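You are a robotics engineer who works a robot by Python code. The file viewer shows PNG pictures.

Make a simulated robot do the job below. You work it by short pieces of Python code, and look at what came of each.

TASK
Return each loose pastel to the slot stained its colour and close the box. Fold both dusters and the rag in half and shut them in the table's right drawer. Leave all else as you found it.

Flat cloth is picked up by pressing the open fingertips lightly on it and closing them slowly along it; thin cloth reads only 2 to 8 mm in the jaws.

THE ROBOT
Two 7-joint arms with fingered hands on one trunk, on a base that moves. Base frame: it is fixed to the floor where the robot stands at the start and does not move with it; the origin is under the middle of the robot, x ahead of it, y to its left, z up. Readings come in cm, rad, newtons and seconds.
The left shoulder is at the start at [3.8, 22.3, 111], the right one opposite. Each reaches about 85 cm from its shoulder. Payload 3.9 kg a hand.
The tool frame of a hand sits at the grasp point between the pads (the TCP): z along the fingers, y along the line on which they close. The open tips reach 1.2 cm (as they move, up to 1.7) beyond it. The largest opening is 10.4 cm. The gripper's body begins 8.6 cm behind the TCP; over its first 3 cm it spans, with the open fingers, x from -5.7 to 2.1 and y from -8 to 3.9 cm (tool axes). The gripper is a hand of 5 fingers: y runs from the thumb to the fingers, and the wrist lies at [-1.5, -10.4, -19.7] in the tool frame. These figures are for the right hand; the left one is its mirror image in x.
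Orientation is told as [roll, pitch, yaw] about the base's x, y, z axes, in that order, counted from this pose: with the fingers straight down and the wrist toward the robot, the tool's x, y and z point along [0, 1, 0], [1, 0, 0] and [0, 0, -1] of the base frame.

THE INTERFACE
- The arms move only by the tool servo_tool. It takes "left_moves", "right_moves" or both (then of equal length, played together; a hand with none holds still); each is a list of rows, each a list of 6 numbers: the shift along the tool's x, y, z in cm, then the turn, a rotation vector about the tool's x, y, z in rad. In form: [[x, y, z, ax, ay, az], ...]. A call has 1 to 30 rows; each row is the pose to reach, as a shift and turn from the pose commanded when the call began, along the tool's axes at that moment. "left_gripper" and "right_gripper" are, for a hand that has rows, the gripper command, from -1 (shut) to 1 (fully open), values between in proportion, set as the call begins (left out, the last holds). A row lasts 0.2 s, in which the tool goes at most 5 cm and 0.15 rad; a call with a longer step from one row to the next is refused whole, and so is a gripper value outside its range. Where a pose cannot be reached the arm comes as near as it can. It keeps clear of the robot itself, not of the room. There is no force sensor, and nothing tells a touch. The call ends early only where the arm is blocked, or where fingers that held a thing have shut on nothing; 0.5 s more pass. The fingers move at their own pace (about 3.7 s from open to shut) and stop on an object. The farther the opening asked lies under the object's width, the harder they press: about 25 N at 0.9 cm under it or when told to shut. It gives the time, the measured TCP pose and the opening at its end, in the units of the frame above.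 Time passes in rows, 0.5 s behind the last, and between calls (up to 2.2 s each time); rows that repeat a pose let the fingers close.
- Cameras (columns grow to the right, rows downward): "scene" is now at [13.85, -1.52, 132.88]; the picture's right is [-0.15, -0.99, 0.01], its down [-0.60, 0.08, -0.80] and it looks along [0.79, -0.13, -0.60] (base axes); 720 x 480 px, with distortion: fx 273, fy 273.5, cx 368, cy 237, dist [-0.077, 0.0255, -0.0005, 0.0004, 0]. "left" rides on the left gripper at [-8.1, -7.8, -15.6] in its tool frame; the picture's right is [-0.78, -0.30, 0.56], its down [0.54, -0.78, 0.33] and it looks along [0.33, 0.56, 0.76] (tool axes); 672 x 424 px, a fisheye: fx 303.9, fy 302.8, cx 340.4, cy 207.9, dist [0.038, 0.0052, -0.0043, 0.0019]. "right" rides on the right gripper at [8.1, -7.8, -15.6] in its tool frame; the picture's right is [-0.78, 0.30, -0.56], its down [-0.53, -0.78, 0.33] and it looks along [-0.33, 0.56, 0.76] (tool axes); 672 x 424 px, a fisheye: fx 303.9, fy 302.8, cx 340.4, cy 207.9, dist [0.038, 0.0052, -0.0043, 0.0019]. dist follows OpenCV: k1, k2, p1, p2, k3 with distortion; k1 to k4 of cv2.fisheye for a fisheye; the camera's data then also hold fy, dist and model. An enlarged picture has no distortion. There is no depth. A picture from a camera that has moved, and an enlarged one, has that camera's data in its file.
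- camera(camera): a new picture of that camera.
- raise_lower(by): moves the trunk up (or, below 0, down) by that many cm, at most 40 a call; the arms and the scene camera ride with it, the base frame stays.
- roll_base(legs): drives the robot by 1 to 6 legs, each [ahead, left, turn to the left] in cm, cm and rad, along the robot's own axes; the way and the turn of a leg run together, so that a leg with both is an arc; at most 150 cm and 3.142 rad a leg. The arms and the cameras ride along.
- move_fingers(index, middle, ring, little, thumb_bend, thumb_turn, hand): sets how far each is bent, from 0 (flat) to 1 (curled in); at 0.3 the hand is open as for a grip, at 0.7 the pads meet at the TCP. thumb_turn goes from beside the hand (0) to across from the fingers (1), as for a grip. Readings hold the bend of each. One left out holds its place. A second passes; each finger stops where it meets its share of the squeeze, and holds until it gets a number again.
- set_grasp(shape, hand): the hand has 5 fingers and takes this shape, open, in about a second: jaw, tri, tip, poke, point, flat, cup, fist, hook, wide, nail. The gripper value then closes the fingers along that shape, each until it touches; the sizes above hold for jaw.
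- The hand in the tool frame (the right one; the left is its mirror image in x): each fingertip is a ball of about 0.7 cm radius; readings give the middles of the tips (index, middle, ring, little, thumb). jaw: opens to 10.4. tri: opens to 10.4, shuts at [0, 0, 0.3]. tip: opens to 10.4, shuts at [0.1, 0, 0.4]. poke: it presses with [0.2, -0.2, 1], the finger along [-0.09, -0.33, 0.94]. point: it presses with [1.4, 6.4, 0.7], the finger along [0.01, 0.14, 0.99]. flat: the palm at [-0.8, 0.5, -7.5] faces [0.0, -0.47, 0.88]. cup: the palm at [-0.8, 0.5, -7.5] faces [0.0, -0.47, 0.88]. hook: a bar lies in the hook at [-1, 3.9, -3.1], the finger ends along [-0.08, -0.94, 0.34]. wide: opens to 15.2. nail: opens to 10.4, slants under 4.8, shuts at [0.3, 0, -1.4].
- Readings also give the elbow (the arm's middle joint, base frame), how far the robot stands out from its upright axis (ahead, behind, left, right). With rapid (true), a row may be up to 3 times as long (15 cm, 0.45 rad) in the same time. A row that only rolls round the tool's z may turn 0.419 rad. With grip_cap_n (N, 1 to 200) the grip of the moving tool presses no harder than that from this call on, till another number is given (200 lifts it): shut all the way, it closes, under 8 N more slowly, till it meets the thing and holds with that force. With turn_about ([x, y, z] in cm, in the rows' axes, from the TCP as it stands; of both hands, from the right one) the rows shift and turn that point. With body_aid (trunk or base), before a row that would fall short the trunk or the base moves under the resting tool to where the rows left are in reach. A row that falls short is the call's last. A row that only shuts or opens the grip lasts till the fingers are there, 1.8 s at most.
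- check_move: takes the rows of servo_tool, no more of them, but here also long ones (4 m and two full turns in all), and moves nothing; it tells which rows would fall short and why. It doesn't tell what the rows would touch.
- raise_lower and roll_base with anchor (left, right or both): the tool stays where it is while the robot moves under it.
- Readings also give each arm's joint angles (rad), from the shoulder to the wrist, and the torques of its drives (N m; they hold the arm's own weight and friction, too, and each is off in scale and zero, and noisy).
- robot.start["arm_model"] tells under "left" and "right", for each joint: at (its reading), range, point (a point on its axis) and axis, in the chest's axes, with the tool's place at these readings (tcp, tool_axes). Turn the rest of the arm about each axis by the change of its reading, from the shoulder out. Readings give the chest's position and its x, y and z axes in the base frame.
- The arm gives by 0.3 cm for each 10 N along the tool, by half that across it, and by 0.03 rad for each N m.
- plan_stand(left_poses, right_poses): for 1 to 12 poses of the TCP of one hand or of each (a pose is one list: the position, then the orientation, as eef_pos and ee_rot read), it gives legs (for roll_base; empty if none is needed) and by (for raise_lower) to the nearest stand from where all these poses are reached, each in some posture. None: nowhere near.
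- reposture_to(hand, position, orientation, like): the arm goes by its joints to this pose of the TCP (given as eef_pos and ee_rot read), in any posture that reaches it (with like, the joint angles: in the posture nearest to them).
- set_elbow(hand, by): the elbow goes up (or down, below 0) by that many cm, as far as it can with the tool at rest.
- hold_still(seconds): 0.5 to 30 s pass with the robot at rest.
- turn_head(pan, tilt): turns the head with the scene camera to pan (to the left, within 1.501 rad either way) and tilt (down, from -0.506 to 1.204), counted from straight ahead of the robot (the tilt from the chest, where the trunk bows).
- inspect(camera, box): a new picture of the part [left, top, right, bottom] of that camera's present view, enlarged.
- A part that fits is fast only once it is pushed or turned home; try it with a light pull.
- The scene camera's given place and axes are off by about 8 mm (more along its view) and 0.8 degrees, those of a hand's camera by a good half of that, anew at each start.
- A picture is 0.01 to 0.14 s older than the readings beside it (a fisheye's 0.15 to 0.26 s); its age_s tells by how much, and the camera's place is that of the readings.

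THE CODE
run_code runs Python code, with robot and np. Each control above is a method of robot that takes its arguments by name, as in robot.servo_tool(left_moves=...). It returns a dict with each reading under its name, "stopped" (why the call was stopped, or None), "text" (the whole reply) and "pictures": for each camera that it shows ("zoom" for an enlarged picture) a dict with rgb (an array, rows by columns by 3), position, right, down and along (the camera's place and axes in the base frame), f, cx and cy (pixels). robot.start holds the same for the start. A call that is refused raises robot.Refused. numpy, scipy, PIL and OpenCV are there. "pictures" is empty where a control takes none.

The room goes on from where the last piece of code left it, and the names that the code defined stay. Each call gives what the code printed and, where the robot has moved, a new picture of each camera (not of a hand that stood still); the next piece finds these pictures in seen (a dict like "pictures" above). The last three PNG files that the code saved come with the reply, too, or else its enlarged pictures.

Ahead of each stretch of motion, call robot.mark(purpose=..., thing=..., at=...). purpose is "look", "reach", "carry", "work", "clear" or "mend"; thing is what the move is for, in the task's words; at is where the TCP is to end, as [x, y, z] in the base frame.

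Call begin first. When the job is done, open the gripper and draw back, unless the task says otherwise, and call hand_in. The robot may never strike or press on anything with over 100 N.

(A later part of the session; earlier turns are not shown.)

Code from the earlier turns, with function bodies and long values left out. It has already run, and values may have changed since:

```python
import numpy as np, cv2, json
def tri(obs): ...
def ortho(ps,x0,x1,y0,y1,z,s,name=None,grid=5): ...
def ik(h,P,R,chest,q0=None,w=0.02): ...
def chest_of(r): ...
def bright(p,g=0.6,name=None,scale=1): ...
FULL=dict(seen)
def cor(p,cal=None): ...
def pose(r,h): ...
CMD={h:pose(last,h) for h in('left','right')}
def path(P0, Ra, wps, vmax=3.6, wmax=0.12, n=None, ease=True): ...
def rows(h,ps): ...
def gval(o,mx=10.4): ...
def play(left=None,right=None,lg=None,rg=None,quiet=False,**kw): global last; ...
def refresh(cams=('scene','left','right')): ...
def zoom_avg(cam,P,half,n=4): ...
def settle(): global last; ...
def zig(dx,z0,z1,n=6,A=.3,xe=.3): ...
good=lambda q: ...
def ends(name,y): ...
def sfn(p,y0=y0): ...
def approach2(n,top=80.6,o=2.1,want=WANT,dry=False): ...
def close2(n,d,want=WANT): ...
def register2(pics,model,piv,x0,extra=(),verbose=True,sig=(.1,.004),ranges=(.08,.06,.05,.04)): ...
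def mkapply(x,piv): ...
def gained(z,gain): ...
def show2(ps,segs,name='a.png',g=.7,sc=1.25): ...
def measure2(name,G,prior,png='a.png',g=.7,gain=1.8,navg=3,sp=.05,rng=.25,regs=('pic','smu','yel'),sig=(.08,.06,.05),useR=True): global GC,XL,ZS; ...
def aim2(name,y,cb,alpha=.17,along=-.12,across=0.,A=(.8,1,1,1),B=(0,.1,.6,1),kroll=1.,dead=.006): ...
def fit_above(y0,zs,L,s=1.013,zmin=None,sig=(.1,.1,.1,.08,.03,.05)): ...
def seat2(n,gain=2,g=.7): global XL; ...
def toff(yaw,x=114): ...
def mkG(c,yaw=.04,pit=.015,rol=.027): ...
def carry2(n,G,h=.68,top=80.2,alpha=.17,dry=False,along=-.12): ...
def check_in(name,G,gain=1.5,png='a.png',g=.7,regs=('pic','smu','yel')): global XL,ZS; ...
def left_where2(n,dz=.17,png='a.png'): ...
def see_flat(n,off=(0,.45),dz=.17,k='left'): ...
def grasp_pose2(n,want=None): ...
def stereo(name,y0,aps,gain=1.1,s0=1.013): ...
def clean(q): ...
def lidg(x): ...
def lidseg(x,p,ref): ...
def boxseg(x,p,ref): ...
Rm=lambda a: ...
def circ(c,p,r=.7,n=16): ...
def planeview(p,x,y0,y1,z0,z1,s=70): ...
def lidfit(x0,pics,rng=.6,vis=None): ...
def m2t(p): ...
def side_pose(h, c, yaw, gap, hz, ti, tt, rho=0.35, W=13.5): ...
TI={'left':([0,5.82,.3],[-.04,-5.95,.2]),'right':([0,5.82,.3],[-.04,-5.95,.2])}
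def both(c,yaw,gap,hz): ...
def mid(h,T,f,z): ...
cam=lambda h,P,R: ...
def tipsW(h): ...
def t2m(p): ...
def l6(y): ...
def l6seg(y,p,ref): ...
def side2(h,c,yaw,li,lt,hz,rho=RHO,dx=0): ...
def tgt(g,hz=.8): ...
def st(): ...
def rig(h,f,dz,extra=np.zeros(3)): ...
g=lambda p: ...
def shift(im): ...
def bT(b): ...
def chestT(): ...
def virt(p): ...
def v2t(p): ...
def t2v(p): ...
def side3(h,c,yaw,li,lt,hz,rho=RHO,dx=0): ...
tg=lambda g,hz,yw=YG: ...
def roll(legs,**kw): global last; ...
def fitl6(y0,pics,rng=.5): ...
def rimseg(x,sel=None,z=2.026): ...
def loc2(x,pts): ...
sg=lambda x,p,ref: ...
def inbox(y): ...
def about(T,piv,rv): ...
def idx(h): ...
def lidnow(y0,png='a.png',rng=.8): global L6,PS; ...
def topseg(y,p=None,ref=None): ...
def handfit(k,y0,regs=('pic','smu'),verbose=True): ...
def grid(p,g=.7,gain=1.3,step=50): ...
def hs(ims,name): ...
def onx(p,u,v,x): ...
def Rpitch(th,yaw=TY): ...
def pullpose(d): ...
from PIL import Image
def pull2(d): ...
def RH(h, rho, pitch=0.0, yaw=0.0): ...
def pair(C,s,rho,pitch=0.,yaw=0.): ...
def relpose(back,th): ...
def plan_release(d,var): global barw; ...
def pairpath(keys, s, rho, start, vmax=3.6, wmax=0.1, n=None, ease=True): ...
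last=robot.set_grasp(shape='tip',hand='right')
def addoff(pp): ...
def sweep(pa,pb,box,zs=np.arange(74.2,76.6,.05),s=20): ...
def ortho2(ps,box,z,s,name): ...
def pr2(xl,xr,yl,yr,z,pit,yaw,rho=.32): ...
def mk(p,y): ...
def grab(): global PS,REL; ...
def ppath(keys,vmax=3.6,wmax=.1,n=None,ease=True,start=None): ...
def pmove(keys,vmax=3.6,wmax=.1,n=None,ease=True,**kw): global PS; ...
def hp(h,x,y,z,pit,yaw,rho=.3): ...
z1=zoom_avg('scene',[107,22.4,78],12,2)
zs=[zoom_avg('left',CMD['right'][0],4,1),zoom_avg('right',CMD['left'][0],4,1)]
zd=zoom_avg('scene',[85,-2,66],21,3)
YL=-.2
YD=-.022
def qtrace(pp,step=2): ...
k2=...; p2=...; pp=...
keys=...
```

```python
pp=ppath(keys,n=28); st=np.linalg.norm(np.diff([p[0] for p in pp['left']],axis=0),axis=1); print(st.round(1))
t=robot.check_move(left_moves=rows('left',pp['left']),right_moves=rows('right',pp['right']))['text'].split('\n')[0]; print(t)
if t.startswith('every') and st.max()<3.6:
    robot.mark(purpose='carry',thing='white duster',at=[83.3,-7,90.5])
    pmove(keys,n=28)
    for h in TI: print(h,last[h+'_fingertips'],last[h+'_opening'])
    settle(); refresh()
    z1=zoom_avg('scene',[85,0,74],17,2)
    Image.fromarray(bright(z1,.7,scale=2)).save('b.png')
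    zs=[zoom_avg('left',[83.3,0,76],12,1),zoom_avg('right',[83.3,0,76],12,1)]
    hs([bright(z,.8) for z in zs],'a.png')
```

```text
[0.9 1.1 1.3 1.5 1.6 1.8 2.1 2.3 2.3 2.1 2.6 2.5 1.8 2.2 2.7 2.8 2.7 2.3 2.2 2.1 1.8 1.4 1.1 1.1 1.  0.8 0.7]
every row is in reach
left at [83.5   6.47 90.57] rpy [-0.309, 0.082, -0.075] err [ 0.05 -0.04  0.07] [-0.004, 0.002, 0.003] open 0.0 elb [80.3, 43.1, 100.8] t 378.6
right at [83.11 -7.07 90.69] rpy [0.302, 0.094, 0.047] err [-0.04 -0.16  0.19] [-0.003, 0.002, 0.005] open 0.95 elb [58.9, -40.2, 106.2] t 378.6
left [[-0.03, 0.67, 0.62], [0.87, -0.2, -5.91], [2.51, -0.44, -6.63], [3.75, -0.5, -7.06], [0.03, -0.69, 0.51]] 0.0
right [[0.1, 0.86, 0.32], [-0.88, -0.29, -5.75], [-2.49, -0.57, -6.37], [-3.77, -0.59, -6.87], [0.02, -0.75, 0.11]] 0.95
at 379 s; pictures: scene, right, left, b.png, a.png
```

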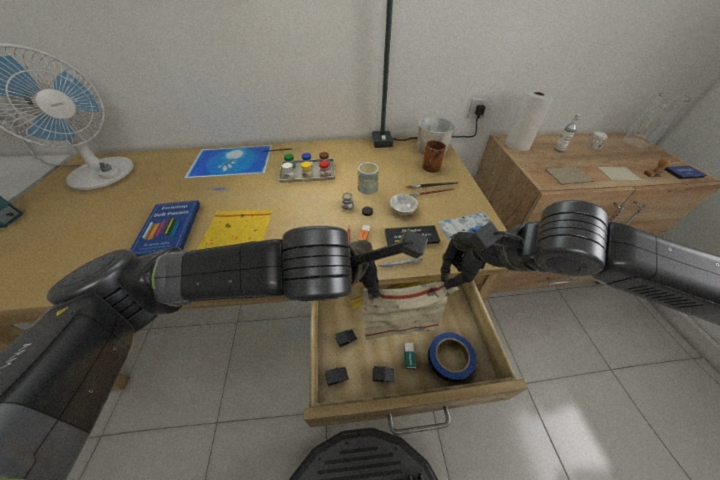

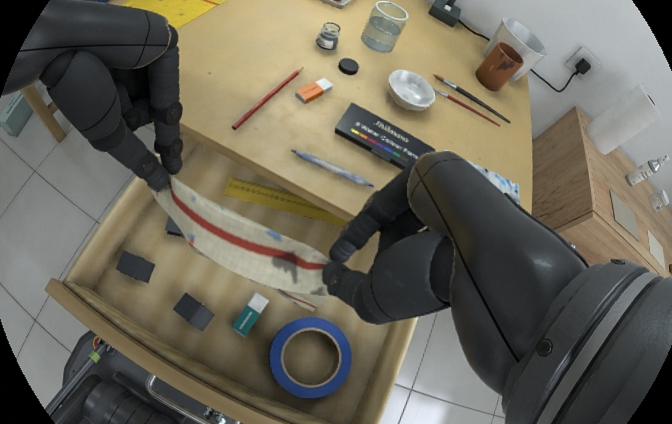

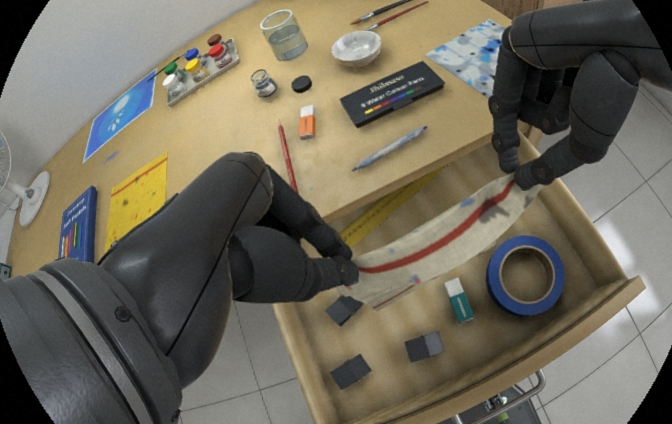

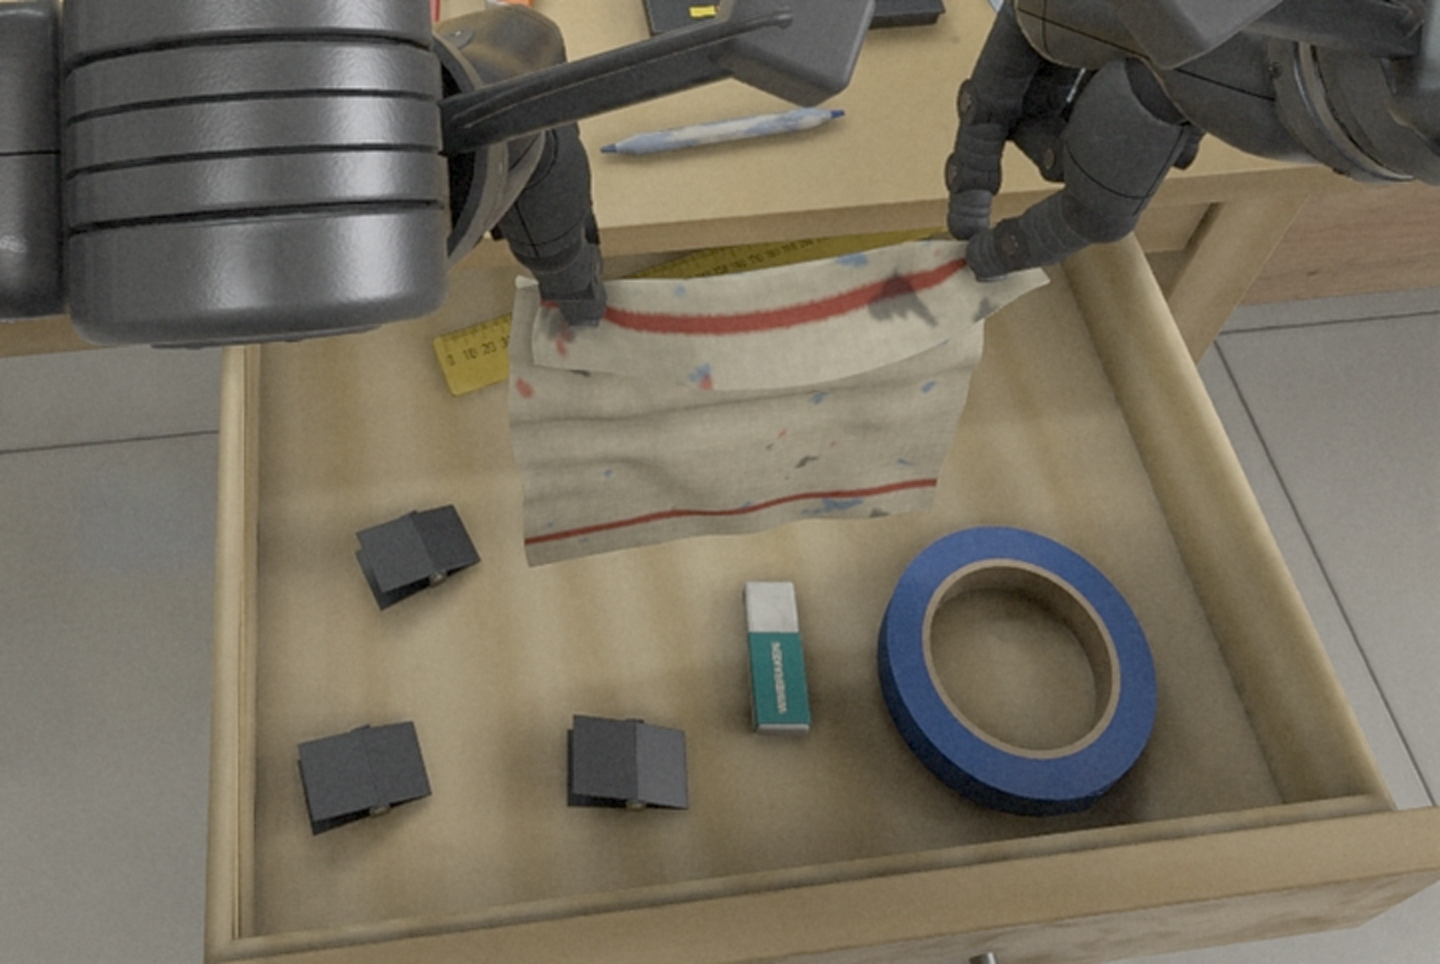

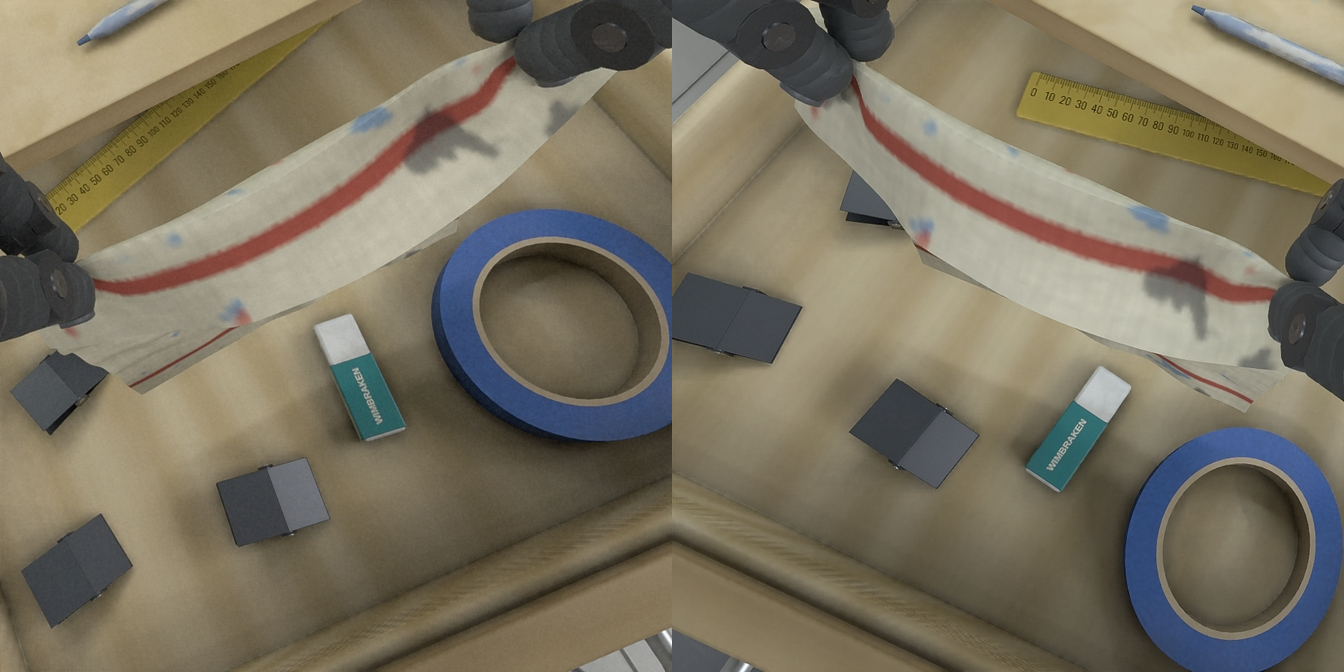

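```python
sc_=cor(z1); zl_,zr2=cor(zs[0]),cor(zs[1])
print('bottom-left',tri([(sc_,528/2,566/2),(zl_,141,394),(zr2,924-672,264)]),tri([(zl_,141,394),(zr2,924-672,264)]))
print('bottom-right',tri([(sc_,933/2,510/2),(zl_,456,231),(zr2,1246-672,412)]),tri([(zl_,456,231),(zr2,1246-672,412)]))
print('ruler corner',tri([(sc_,452/2,396/2),(zr2,1016-672,115)]))
print('eraser rear-right top',tri([(sc_,794/2,582/2),(zl_,351,314),(zr2,1132-672,381)]))
print('flap mid',tri([(sc_,706/2,386/2),(zl_,241,322),(zr2,920-672,244)]))
print('flap right corner',tri([(sc_,1049/2,282/2),(cor(FULL['left']),552,179)]))
```

```text
bottom-left (array([82.78,  7.59, 70.48]), [0.07, 0.14, 0.09]) (array([82.71,  7.5 , 70.78]), [0.11, 0.11])
bottom-right (array([82.84, -9.53, 70.77]), [0.06, 0.15, 0.2]) (array([82.77, -9.36, 71.45]), [0.16, 0.16])
ruler corner (array([93.65,  9.83, 65.34]), [0.06, 0.06])
eraser rear-right top (array([82.26, -3.89, 66.68]), [0.13, 0.24, 0.38])
flap mid (array([80.46,  2.47, 88.42]), [0.0, 0.1, 0.09])
flap right corner (array([81.07, -8.37, 91.26]), [0.01, 0.01])
at 379 s; pictures: none, as the robot has not moved
```

```python
YL=.45
keys=[([83.3,YL,86.2],-.05,YD),([85.3,YL,83.9],.02,YD),([89,YL,80.2],.12,YD),([92.4,YL,76.6],.2,YD),([92.6,YL,74.4],.2,YD),([90.6,YL,71.6],.1,YD),([87.6,YL,69.2],-.05,YD)]
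pp=ppath(keys,n=26); st=np.linalg.norm(np.diff([p[0] for p in pp['left']],axis=0),axis=1); print(st.round(1))
t=robot.check_move(left_moves=rows('left',pp['left']),right_moves=rows('right',pp['right']))['text'].split('\n')[0]; print(t)
def lookd(x=88,z=67):
    global z1,zs
    refresh()
    z1=zoom_avg('scene',[x,0,z],13,2)
    Image.fromarray(bright(z1,.7,scale=2)).save('b.png')
    zs=[zoom_avg('left',[x,0,z-1],12,1),zoom_avg('right',[x,0,z-1],12,1)]
    hs([bright(q,.8) for q in zs],'a.png')
if t.startswith('every'):
    robot.mark(purpose='work',thing='white duster',at=[87.5,-6.3,69.2])
    pmove(keys,n=26)
    settle(); lookd()
```

```text
[0.7 0.8 0.9 0.9 0.9 1.1 1.3 1.4 1.5 1.6 1.6 1.7 1.7 1.3 1.3 1.2 1.3 1.3 1.  0.9 0.7 0.6 0.5 0.4 0.3]
every row is in reach
left at [87.78  7.04 69.27] rpy [-0.298, 0.052, -0.073] err [ 0.03 -0.12  0.07] [0.005, 0.002, 0.004] open 0.0 elb [75.5, 44.9, 92.5] t 384.8
right at [87.27 -6.44 69.41] rpy [0.302, 0.07, 0.044] err [-0.18 -0.18  0.21] [-0.002, 0.008, 0.002] open 0.95 elb [60.3, -36.8, 97.2] t 384.8
at 385 s; pictures: scene, right, left, b.png, a.png
```

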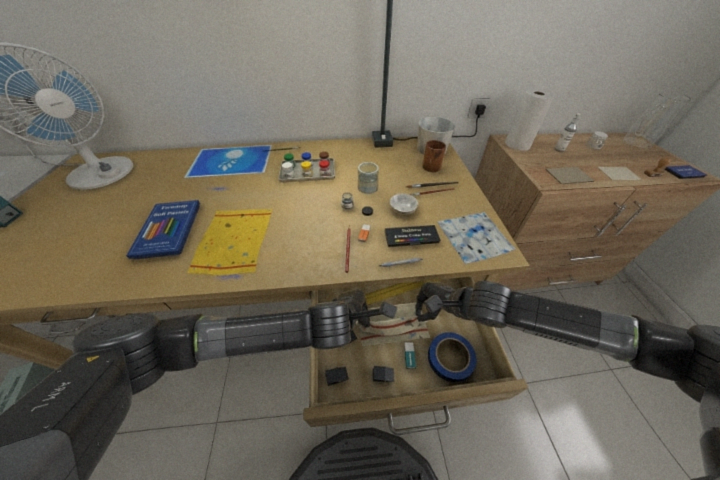

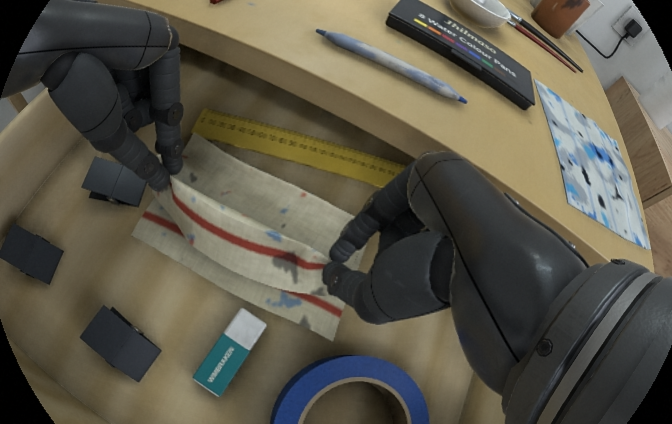

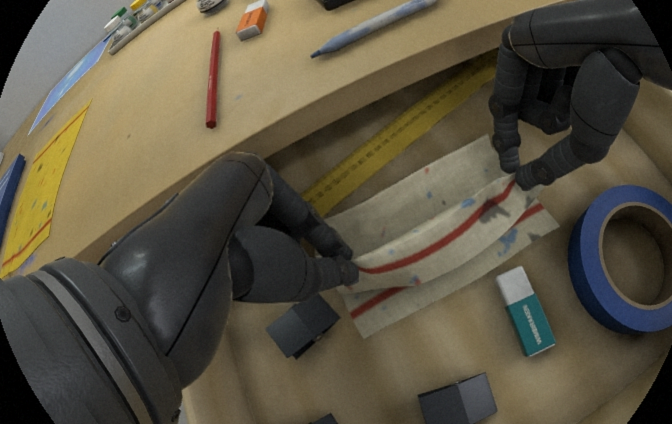

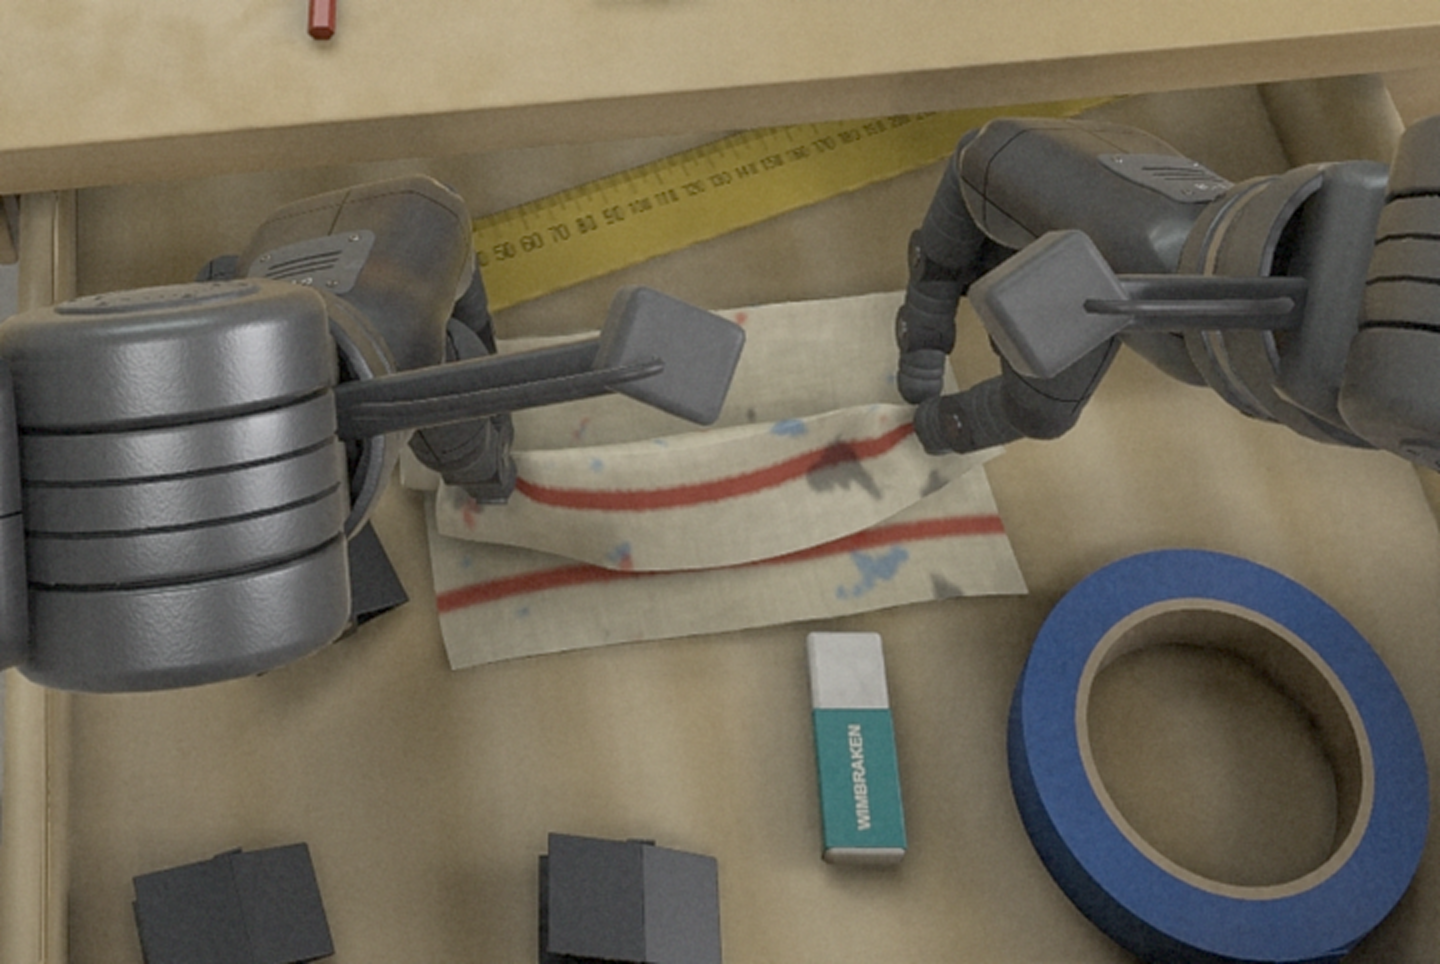

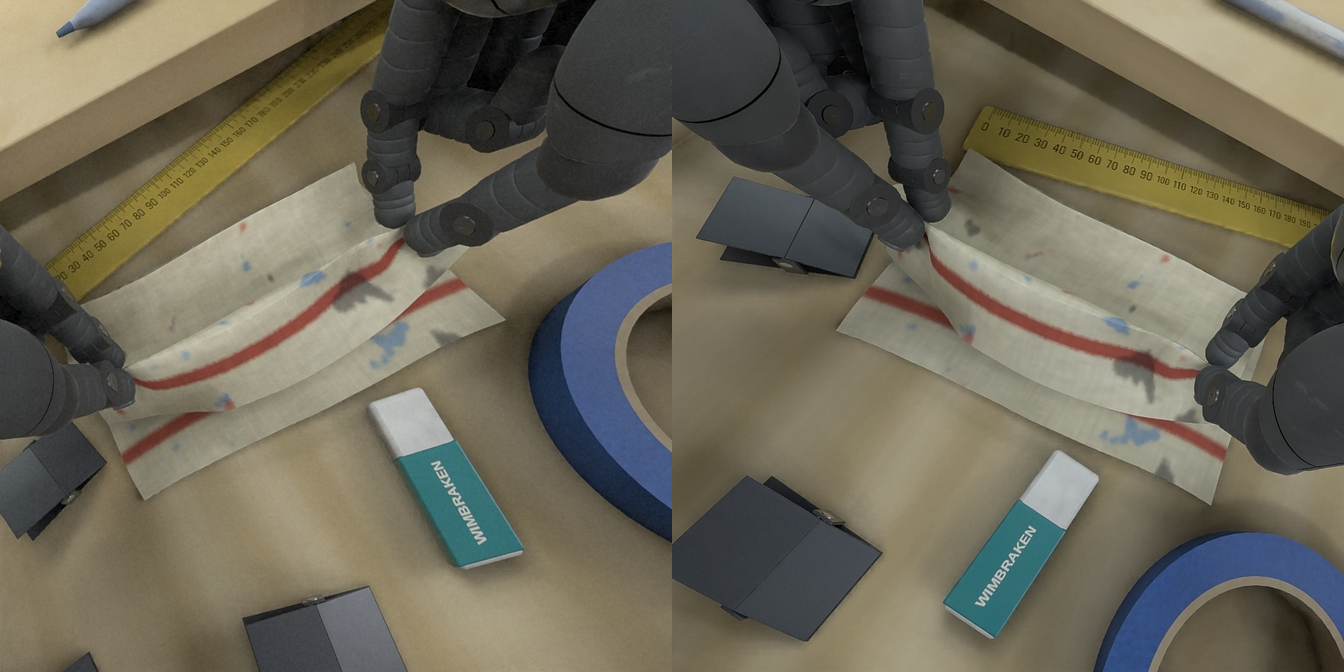

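```python
sc_=cor(z1); zl_,zr2=cor(zs[0]),cor(zs[1])
print('bottom-left',tri([(sc_,452/2,669/2),(zl_,144,499),(zr2,837-672,329)]))
print('bottom-right',tri([(sc_,1027/2,593/2),(zl_,505,321),(zr2,1212-672,505)]))
print('red spot at fold',tri([(sc_,741/2,318/2),(zl_,267,230),(zr2,1082-672,230)]))
print('fold left',tri([(zr2,966-672,150),(zl_,78,305)]))
print('fold right',tri([(zl_,353,162),(sc_,928/2,290/2)]))
print('flap mid',tri([(sc_,627/2,568/2),(zl_,228,408),(zr2,968-672,340)]))
ortho2([zs[0],zs[1],z1],(78,99,-12,12),65.0,22,'c.png')
```

```text
bottom-left (array([83.36,  8.3 , 65.02]), [0.05, 0.15, 0.12])
bottom-right (array([83.28, -8.85, 64.96]), [0.11, 0.21, 0.15])
red spot at fold (array([87.52, -0.17, 74.8 ]), [0.57, 0.48, 0.09])
fold left (array([90.85,  6.73, 69.78]), [0.1, 0.1])
fold right (array([92.69, -8.31, 66.33]), [0.14, 0.14])
flap mid (array([84.74,  3.1 , 67.17]), [0.05, 0.16, 0.12])
at 385 s; pictures: c.png
```

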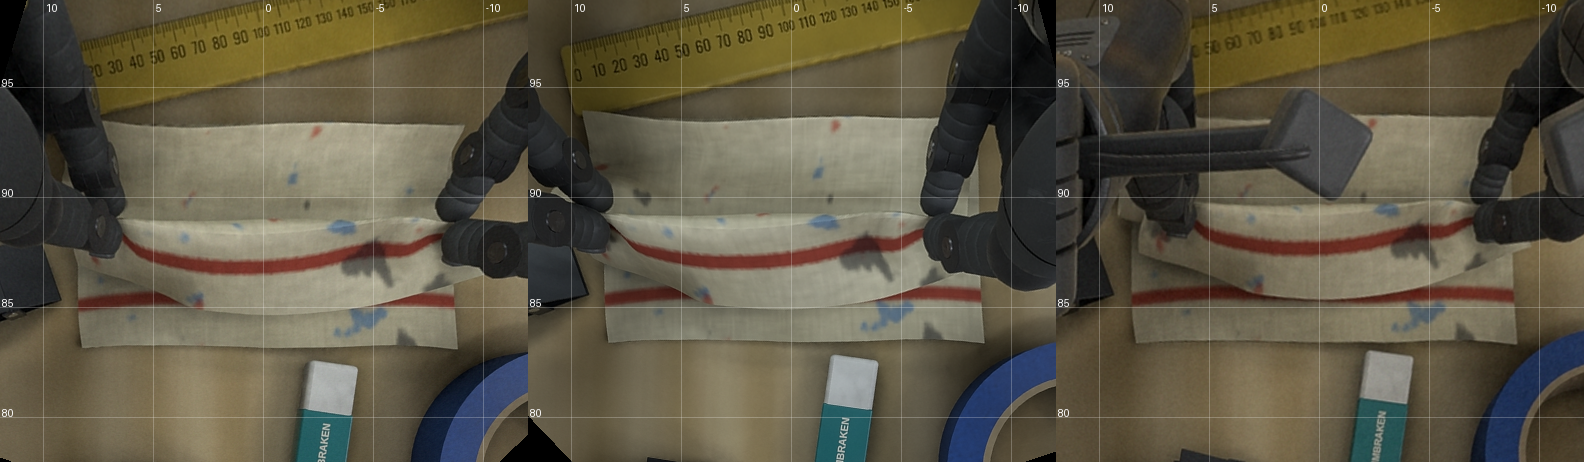

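```python
P_,R_=pose(last,'right')
for nm,a_,b_ in (('DIP',(372,177),(903,320)),('PIP',(371,110),(915,245)),('tip',(395,211),(921,380))):
    X,e=tri([(zl_,*a_),(sc_,b_[0]/2,b_[1]/2)]); print(nm,X,e,R_.T@(X-P_))
z5=zoom_avg('left',P_+R_@[0,2,-4],7,1); Image.fromarray(grid(z5)).save('a.png')
# tool-plane grid drawn in the left camera's view of the right hand
segs=[(P_+R_@[0,y,1],P_+R_@[0,y,-10]) for y in range(0,7)]+[(P_+R_@[0,0,z],P_+R_@[0,6,z]) for z in range(-10,2,2)]
show2([cor(z5)],segs,'b.png',sc=1.6)
```

```text
DIP [89.44 -5.99 70.49] [0.27, 0.27] [ 0.7   2.09 -1.06]
PIP [90.8  -6.47 72.49] [0.23, 0.23] [ 0.81  3.29 -3.22]
tip [88.06 -6.26 69.51] [0.19, 0.19] [ 0.18  0.76 -0.09]
at 385 s; pictures: a.png, b.png
```

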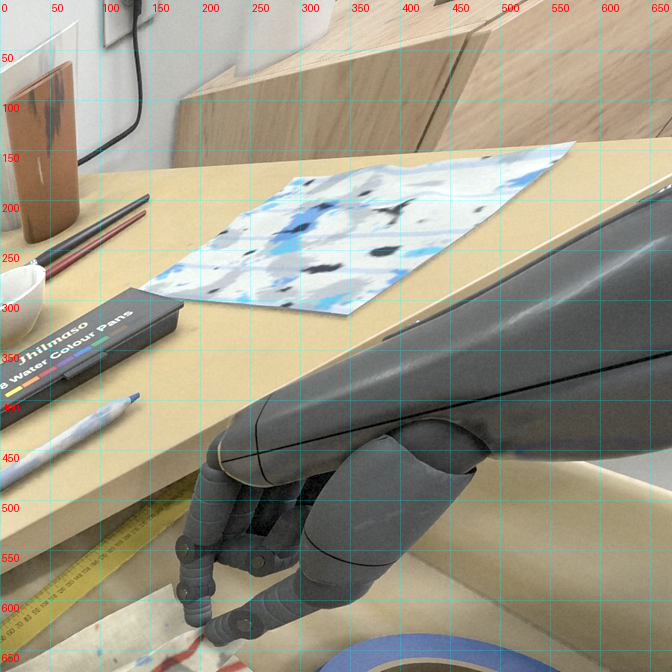

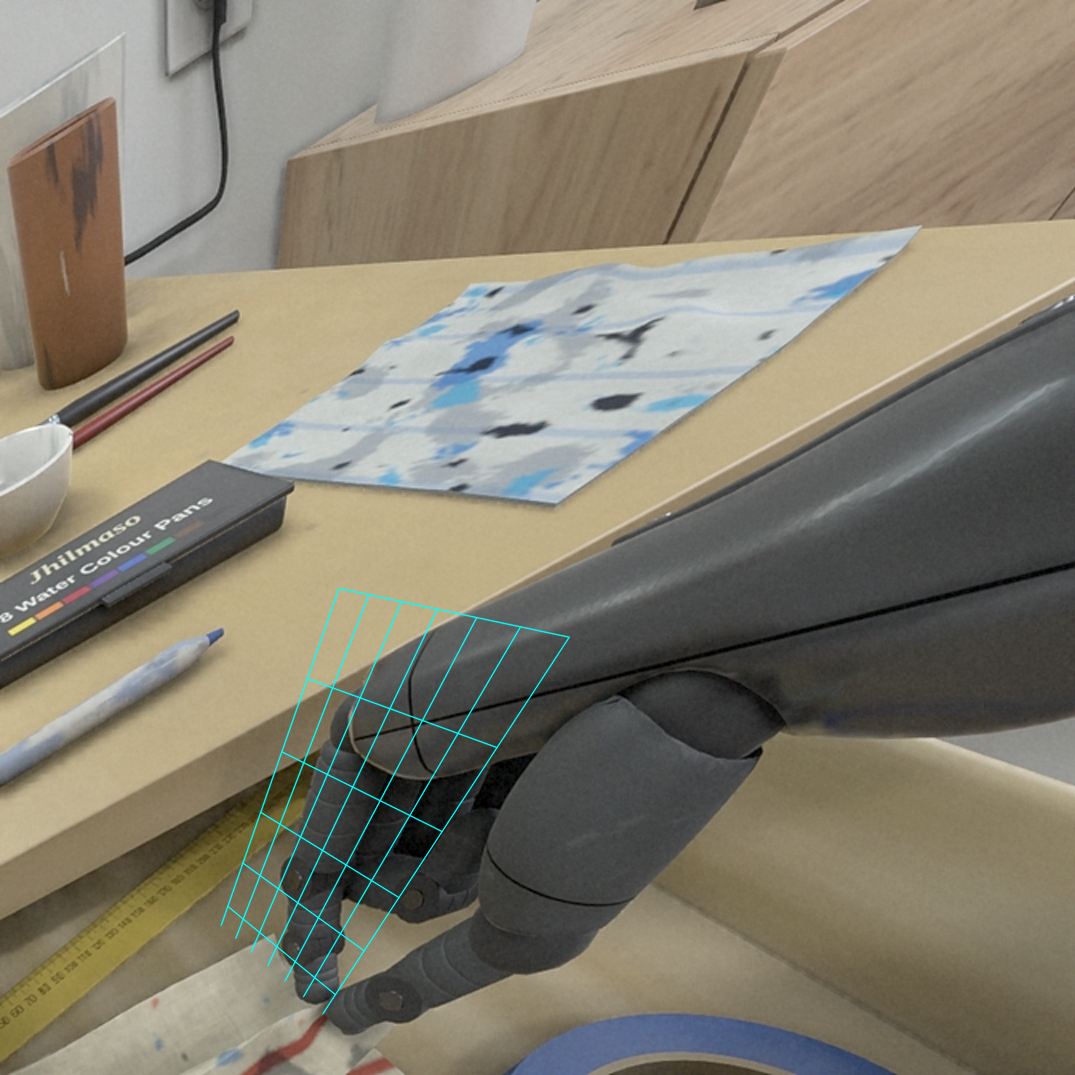

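```python
YL=.9
k1=[([86.3,.5,76],-.03,YD),([83.6,.7,83.5],-.1,YD),([81.1,YL,87.4],-.14,YD)]
k2=[([81.6,YL,86.1],-.12,YD),([83.6,YL,83.9],0,YD),([87.3,YL,80.2],.25,YD),([92.5,YL,74.8],.58,YD),([92.9,YL,72.4],.6,YD),([90.6,YL,70.4],.36,YD),([86.3,YL,68.4],0,YD)]
p1=ppath(k1,n=12); p2=ppath(k2,n=30,start=k1[-1])
for p in (p1,p2):
    print(np.linalg.norm(np.diff([q[0] for q in p['left']],axis=0),axis=1).round(1))
ta=robot.check_move(left_moves=rows('left',p1['left']+p2['left'][1::2]),right_moves=rows('right',p1['right']+p2['right'][1::2]))['text'].split('left fing')[0]; print(ta)
qtrace({h:p1[h]+p2[h] for h in TI})
# clearances: index joints to table edge, wrist and camera to drawer front
def clear_rep(p):
    m1=m2=1e9
    for h in TI:
        sx=1 if h=='right' else -1
        for P,R in p[h]:
            for a,b,r in (((0,.8,.4),(0,2.1,-.8),.7),((0,2.1,-.8),(0,3.3,-3),.8),((0,3.3,-3),(0,3.7,-7.3),1.0),((-4*sx,2.5,-4),(-4*sx,3.5,-7),1.0)):
                for t in np.linspace(0,1,5):
                    X=P+R@(np.array(a)*(1-t)+np.array(b)*t); ex=95.65+.024*X[1]
                    m1=min(m1,np.hypot(max(ex-X[0],0),max(X[2]-75.3,72.9-X[2],0))-r)
            for a,r in (((-1.5*sx,-10.4,-19.7),5),((8.1*sx,-7.8,-15.6),2.8),((0,-5,-7),2.5)):
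                X=P+R@np.array(a); m2=min(m2,np.hypot(max(X[0]-69.6,66.4-X[0],0),max(X[2]-72.6,0))-r)
    print('edge clearance',round(m1,2),'front clearance',round(m2,2))
clear_rep(p2)
```

```text
[1.2 1.6 1.9 2.1 2.3 2.4 2.1 1.8 1.5 1.1 0.7]
[0.6 0.6 0.7 0.8 0.9 1.  1.  1.1 1.2 1.3 1.5 1.6 1.6 1.6 1.6 1.9 0.8 0.8 0.8 0.8 0.7 0.7 0.7 0.6 0.6 0.5 0.4 0.4 0.3]
every row is in reach

left q4 max 2.24 q6 min -1.64 q2 0.38 0.43 err 0.0 max dq 0.13
right q4 max 2.42 q6 min -1.2 q2 0.93 1.21 err 0.0 max dq 0.17
edge clearance 0.63 front clearance 5.39
at 385 s; pictures: scene
```

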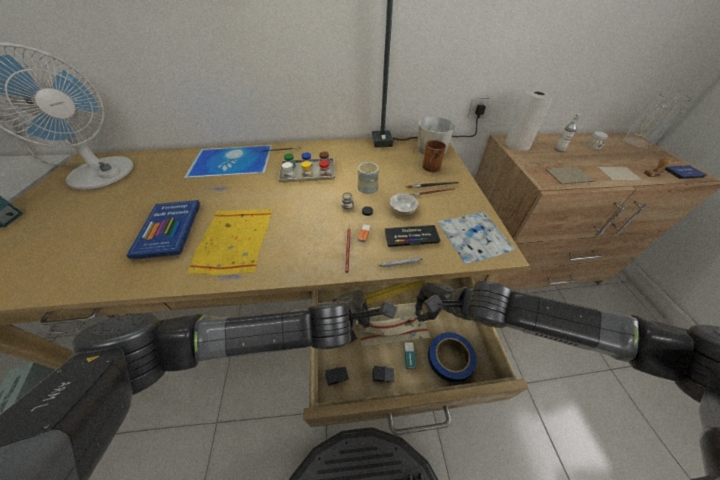

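```python
robot.mark(purpose='mend',thing='white duster',at=[81.1,-5.9,87.4])
pmove(k1,n=12)
robot.mark(purpose='work',thing='white duster',at=[86.2,-5.9,68.4])
pmove(k2,n=28)
settle(); lookd(); ortho2([zs[0],zs[1],z1],(78,99,-12,12),65.0,22,'c.png')
```

```text
left at [81.21  7.48 87.52] rpy [-0.305, 0.143, -0.075] err [-0.04 -0.13  0.12] [0.003, 0.003, 0.003] open 0.0 elb [79.6, 44.3, 99.6] t 388.1
right at [80.83 -5.96 87.59] rpy [0.309, 0.155, 0.044] err [-0.12 -0.15  0.19] [-0.0, 0.003, 0.001] open 0.95 elb [59.0, -40.0, 105.3] t 388.1
left at [86.48  7.55 68.51] rpy [-0.297, 0.0, -0.073] err [ 0.03 -0.06  0.11] [0.003, -0.0, 0.005] open 0.0 elb [76.1, 45.2, 93.5] t 394.4
right at [85.99 -5.97 68.59] rpy [0.295, 0.014, 0.044] err [-0.16 -0.16  0.19] [-0.005, 0.002, 0.002] open 0.88 elb [60.2, -37.1, 97.8] t 394.4
at 399 s; pictures: scene, right, left, b.png, a.png, c.png
```

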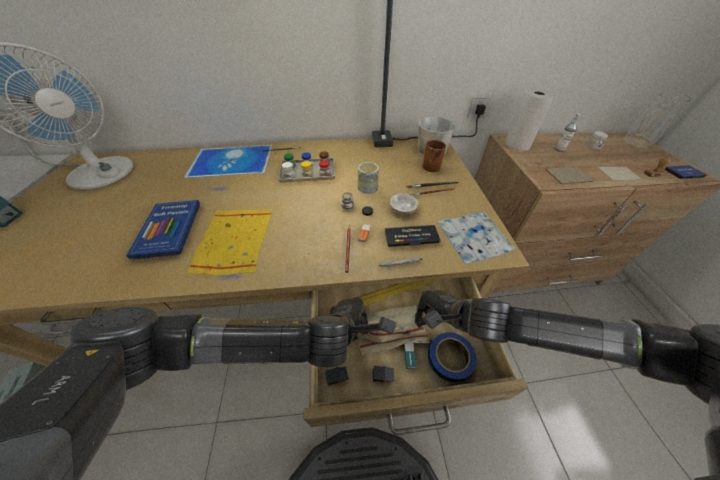

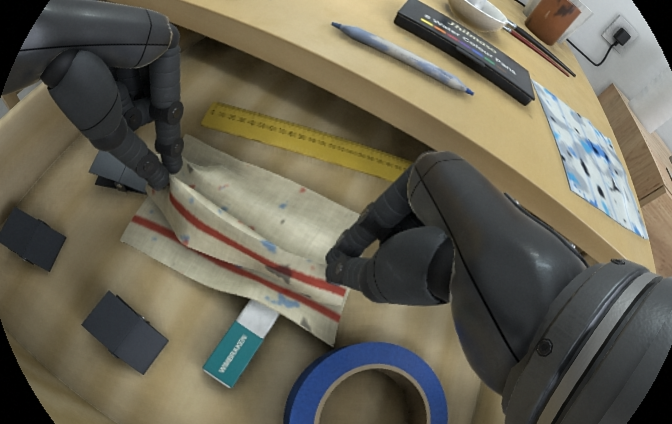

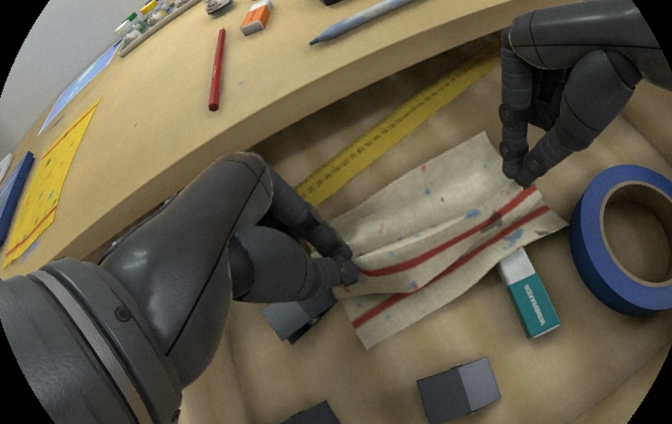

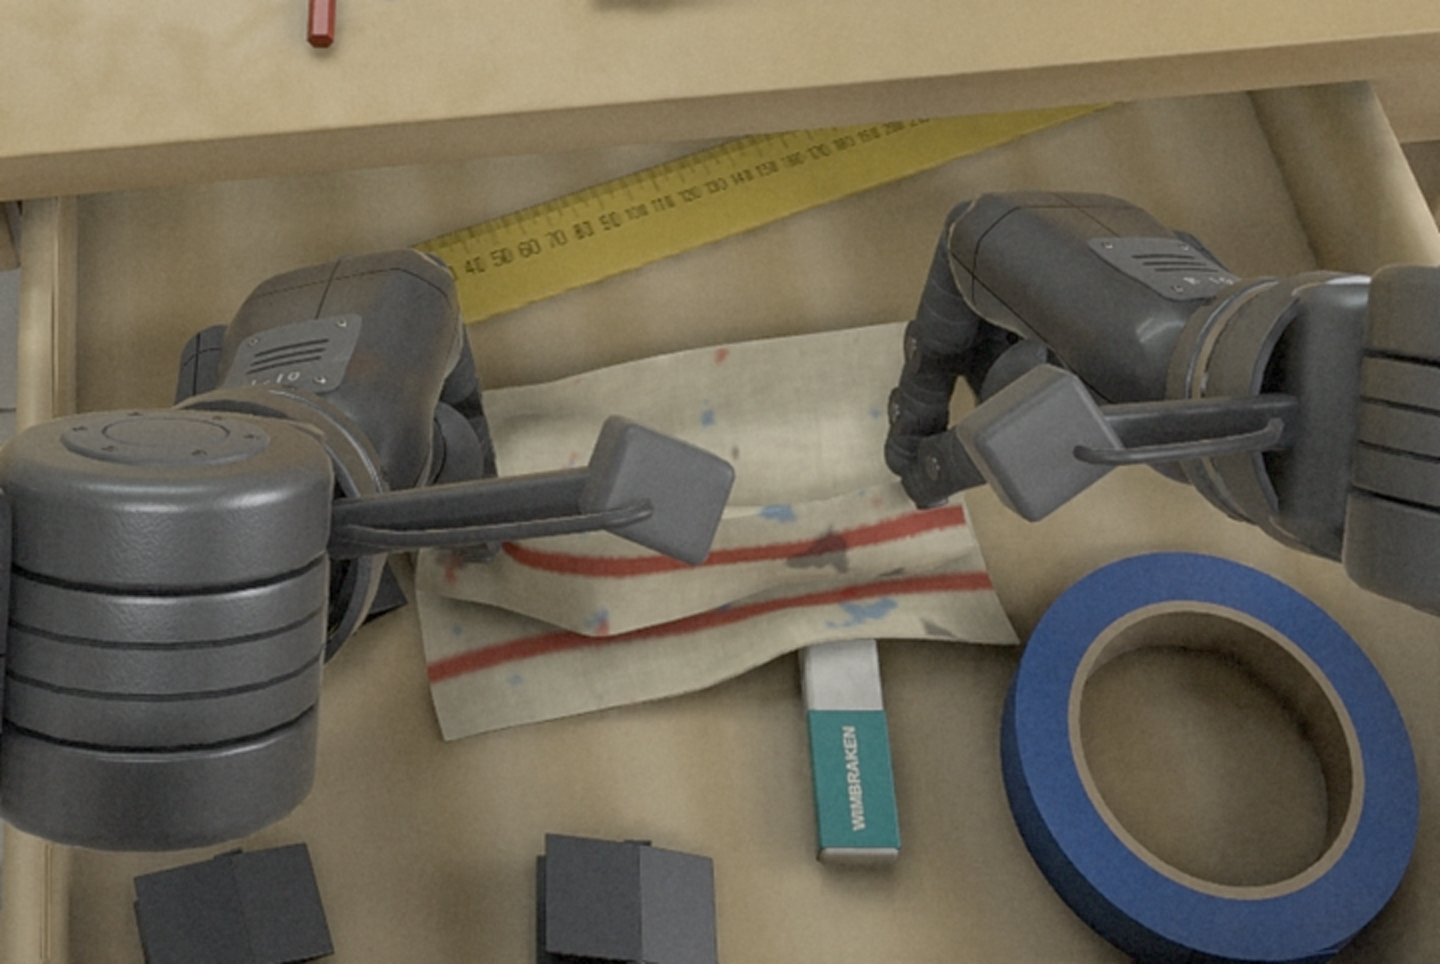

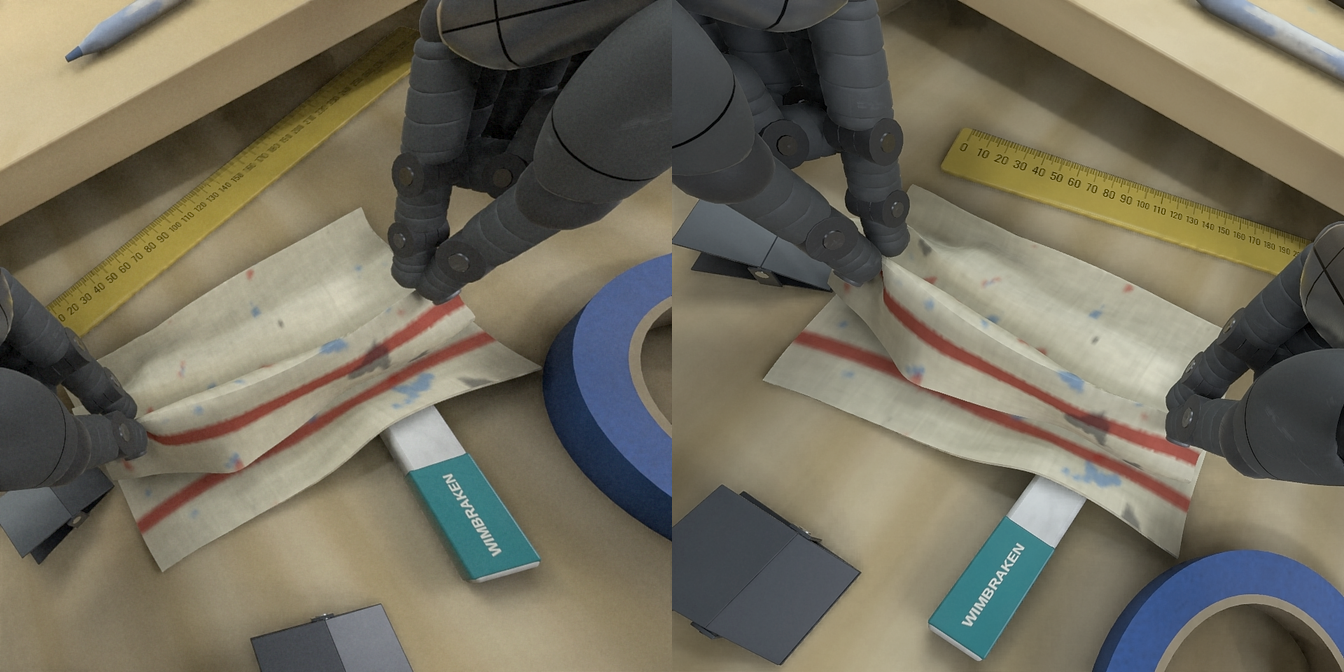

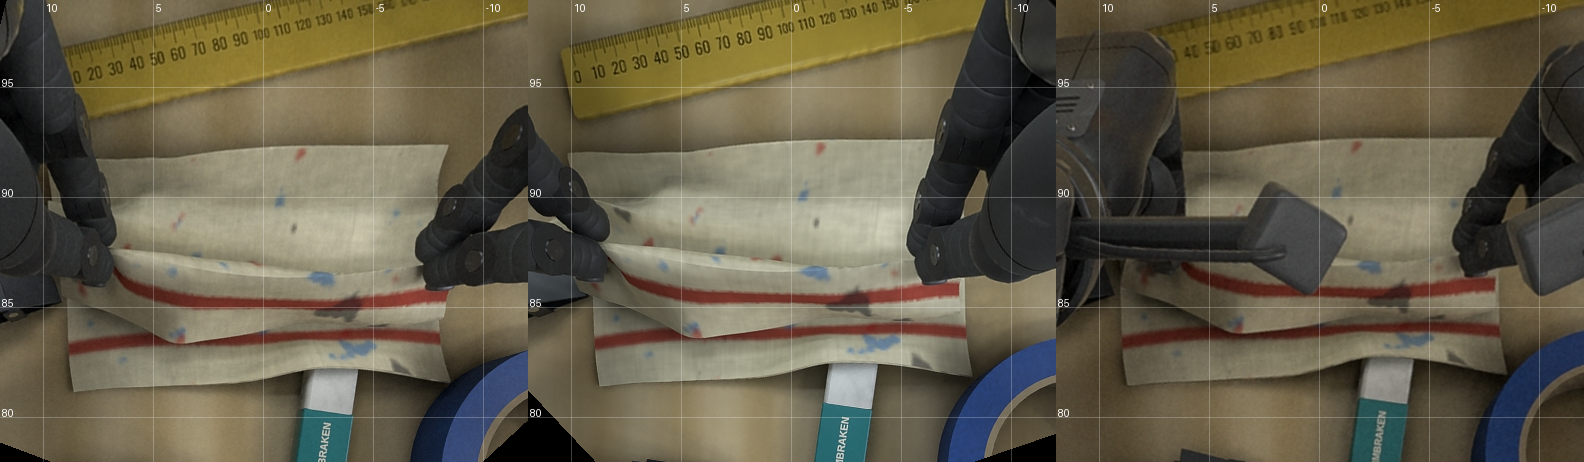

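```python
print(last['right_fingertips'],last['left_fingertips'])
robot.mark(purpose='clear',thing='white duster',at=[86.4,-5.7,70])
H_={'left':hp('left',86.5,7.2,70,0,YD),'right':hp('right',86.4,-5.8,70,0,YD)}
pp={h:[CMD[h]]*3+path(*CMD[h],[H_[h]],n=4) for h in TI}
play(left=pp['left'],right=pp['right'],lg=gval(2.9),rg=gval(2.9))
for h in TI: print(h,last[h+'_fingertips'],np.round(tipsW(h)[[0,4]],2).tolist())
settle(); lookd(); ortho2([zs[0],zs[1],z1],(78,99,-12,12),65.3,22,'c.png')
```

```text
[[0.23, 0.84, 0.4], [-0.96, -0.37, -5.01], [-2.44, -0.69, -5.82], [-3.59, -0.84, -6.38], [-0.04, -0.7, 0.2]] [[-0.03, 0.67, 0.62], [0.87, -0.2, -5.91], [2.51, -0.44, -6.63], [3.75, -0.5, -7.06], [0.03, -0.69, 0.51]]
left at [86.58  7.1  70.08] rpy [-0.3, 0.004, -0.017] err [ 0.03 -0.1   0.08] [0.0, 0.004, 0.005] open 2.96 elb [76.3, 44.5, 93.5] t 402.7
right at [86.37 -5.89 70.15] rpy [0.297, 0.009, -0.021] err [-0.15 -0.21  0.15] [-0.003, 0.009, 0.001] open 3.16 elb [60.2, -37.1, 97.8] t 402.7
left [[-0.16, 2.25, 0.39], [0.89, -0.38, -4.68], [2.53, -0.74, -5.59], [3.74, -0.9, -6.19], [0.01, -2.1, 0.32]] [[88.82, 6.79, 69.75], [84.48, 7.05, 69.78]]
right [[-0.07, 2.16, 0.42], [-0.82, -0.41, -4.64], [-2.49, -0.69, -5.46], [-3.59, -0.75, -6.2], [0.08, -2.15, 0.39]] [[88.53, -5.88, 69.71], [84.22, -5.65, 69.82]]
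at 403 s; pictures: scene, right, left, b.png, a.png, c.png
```

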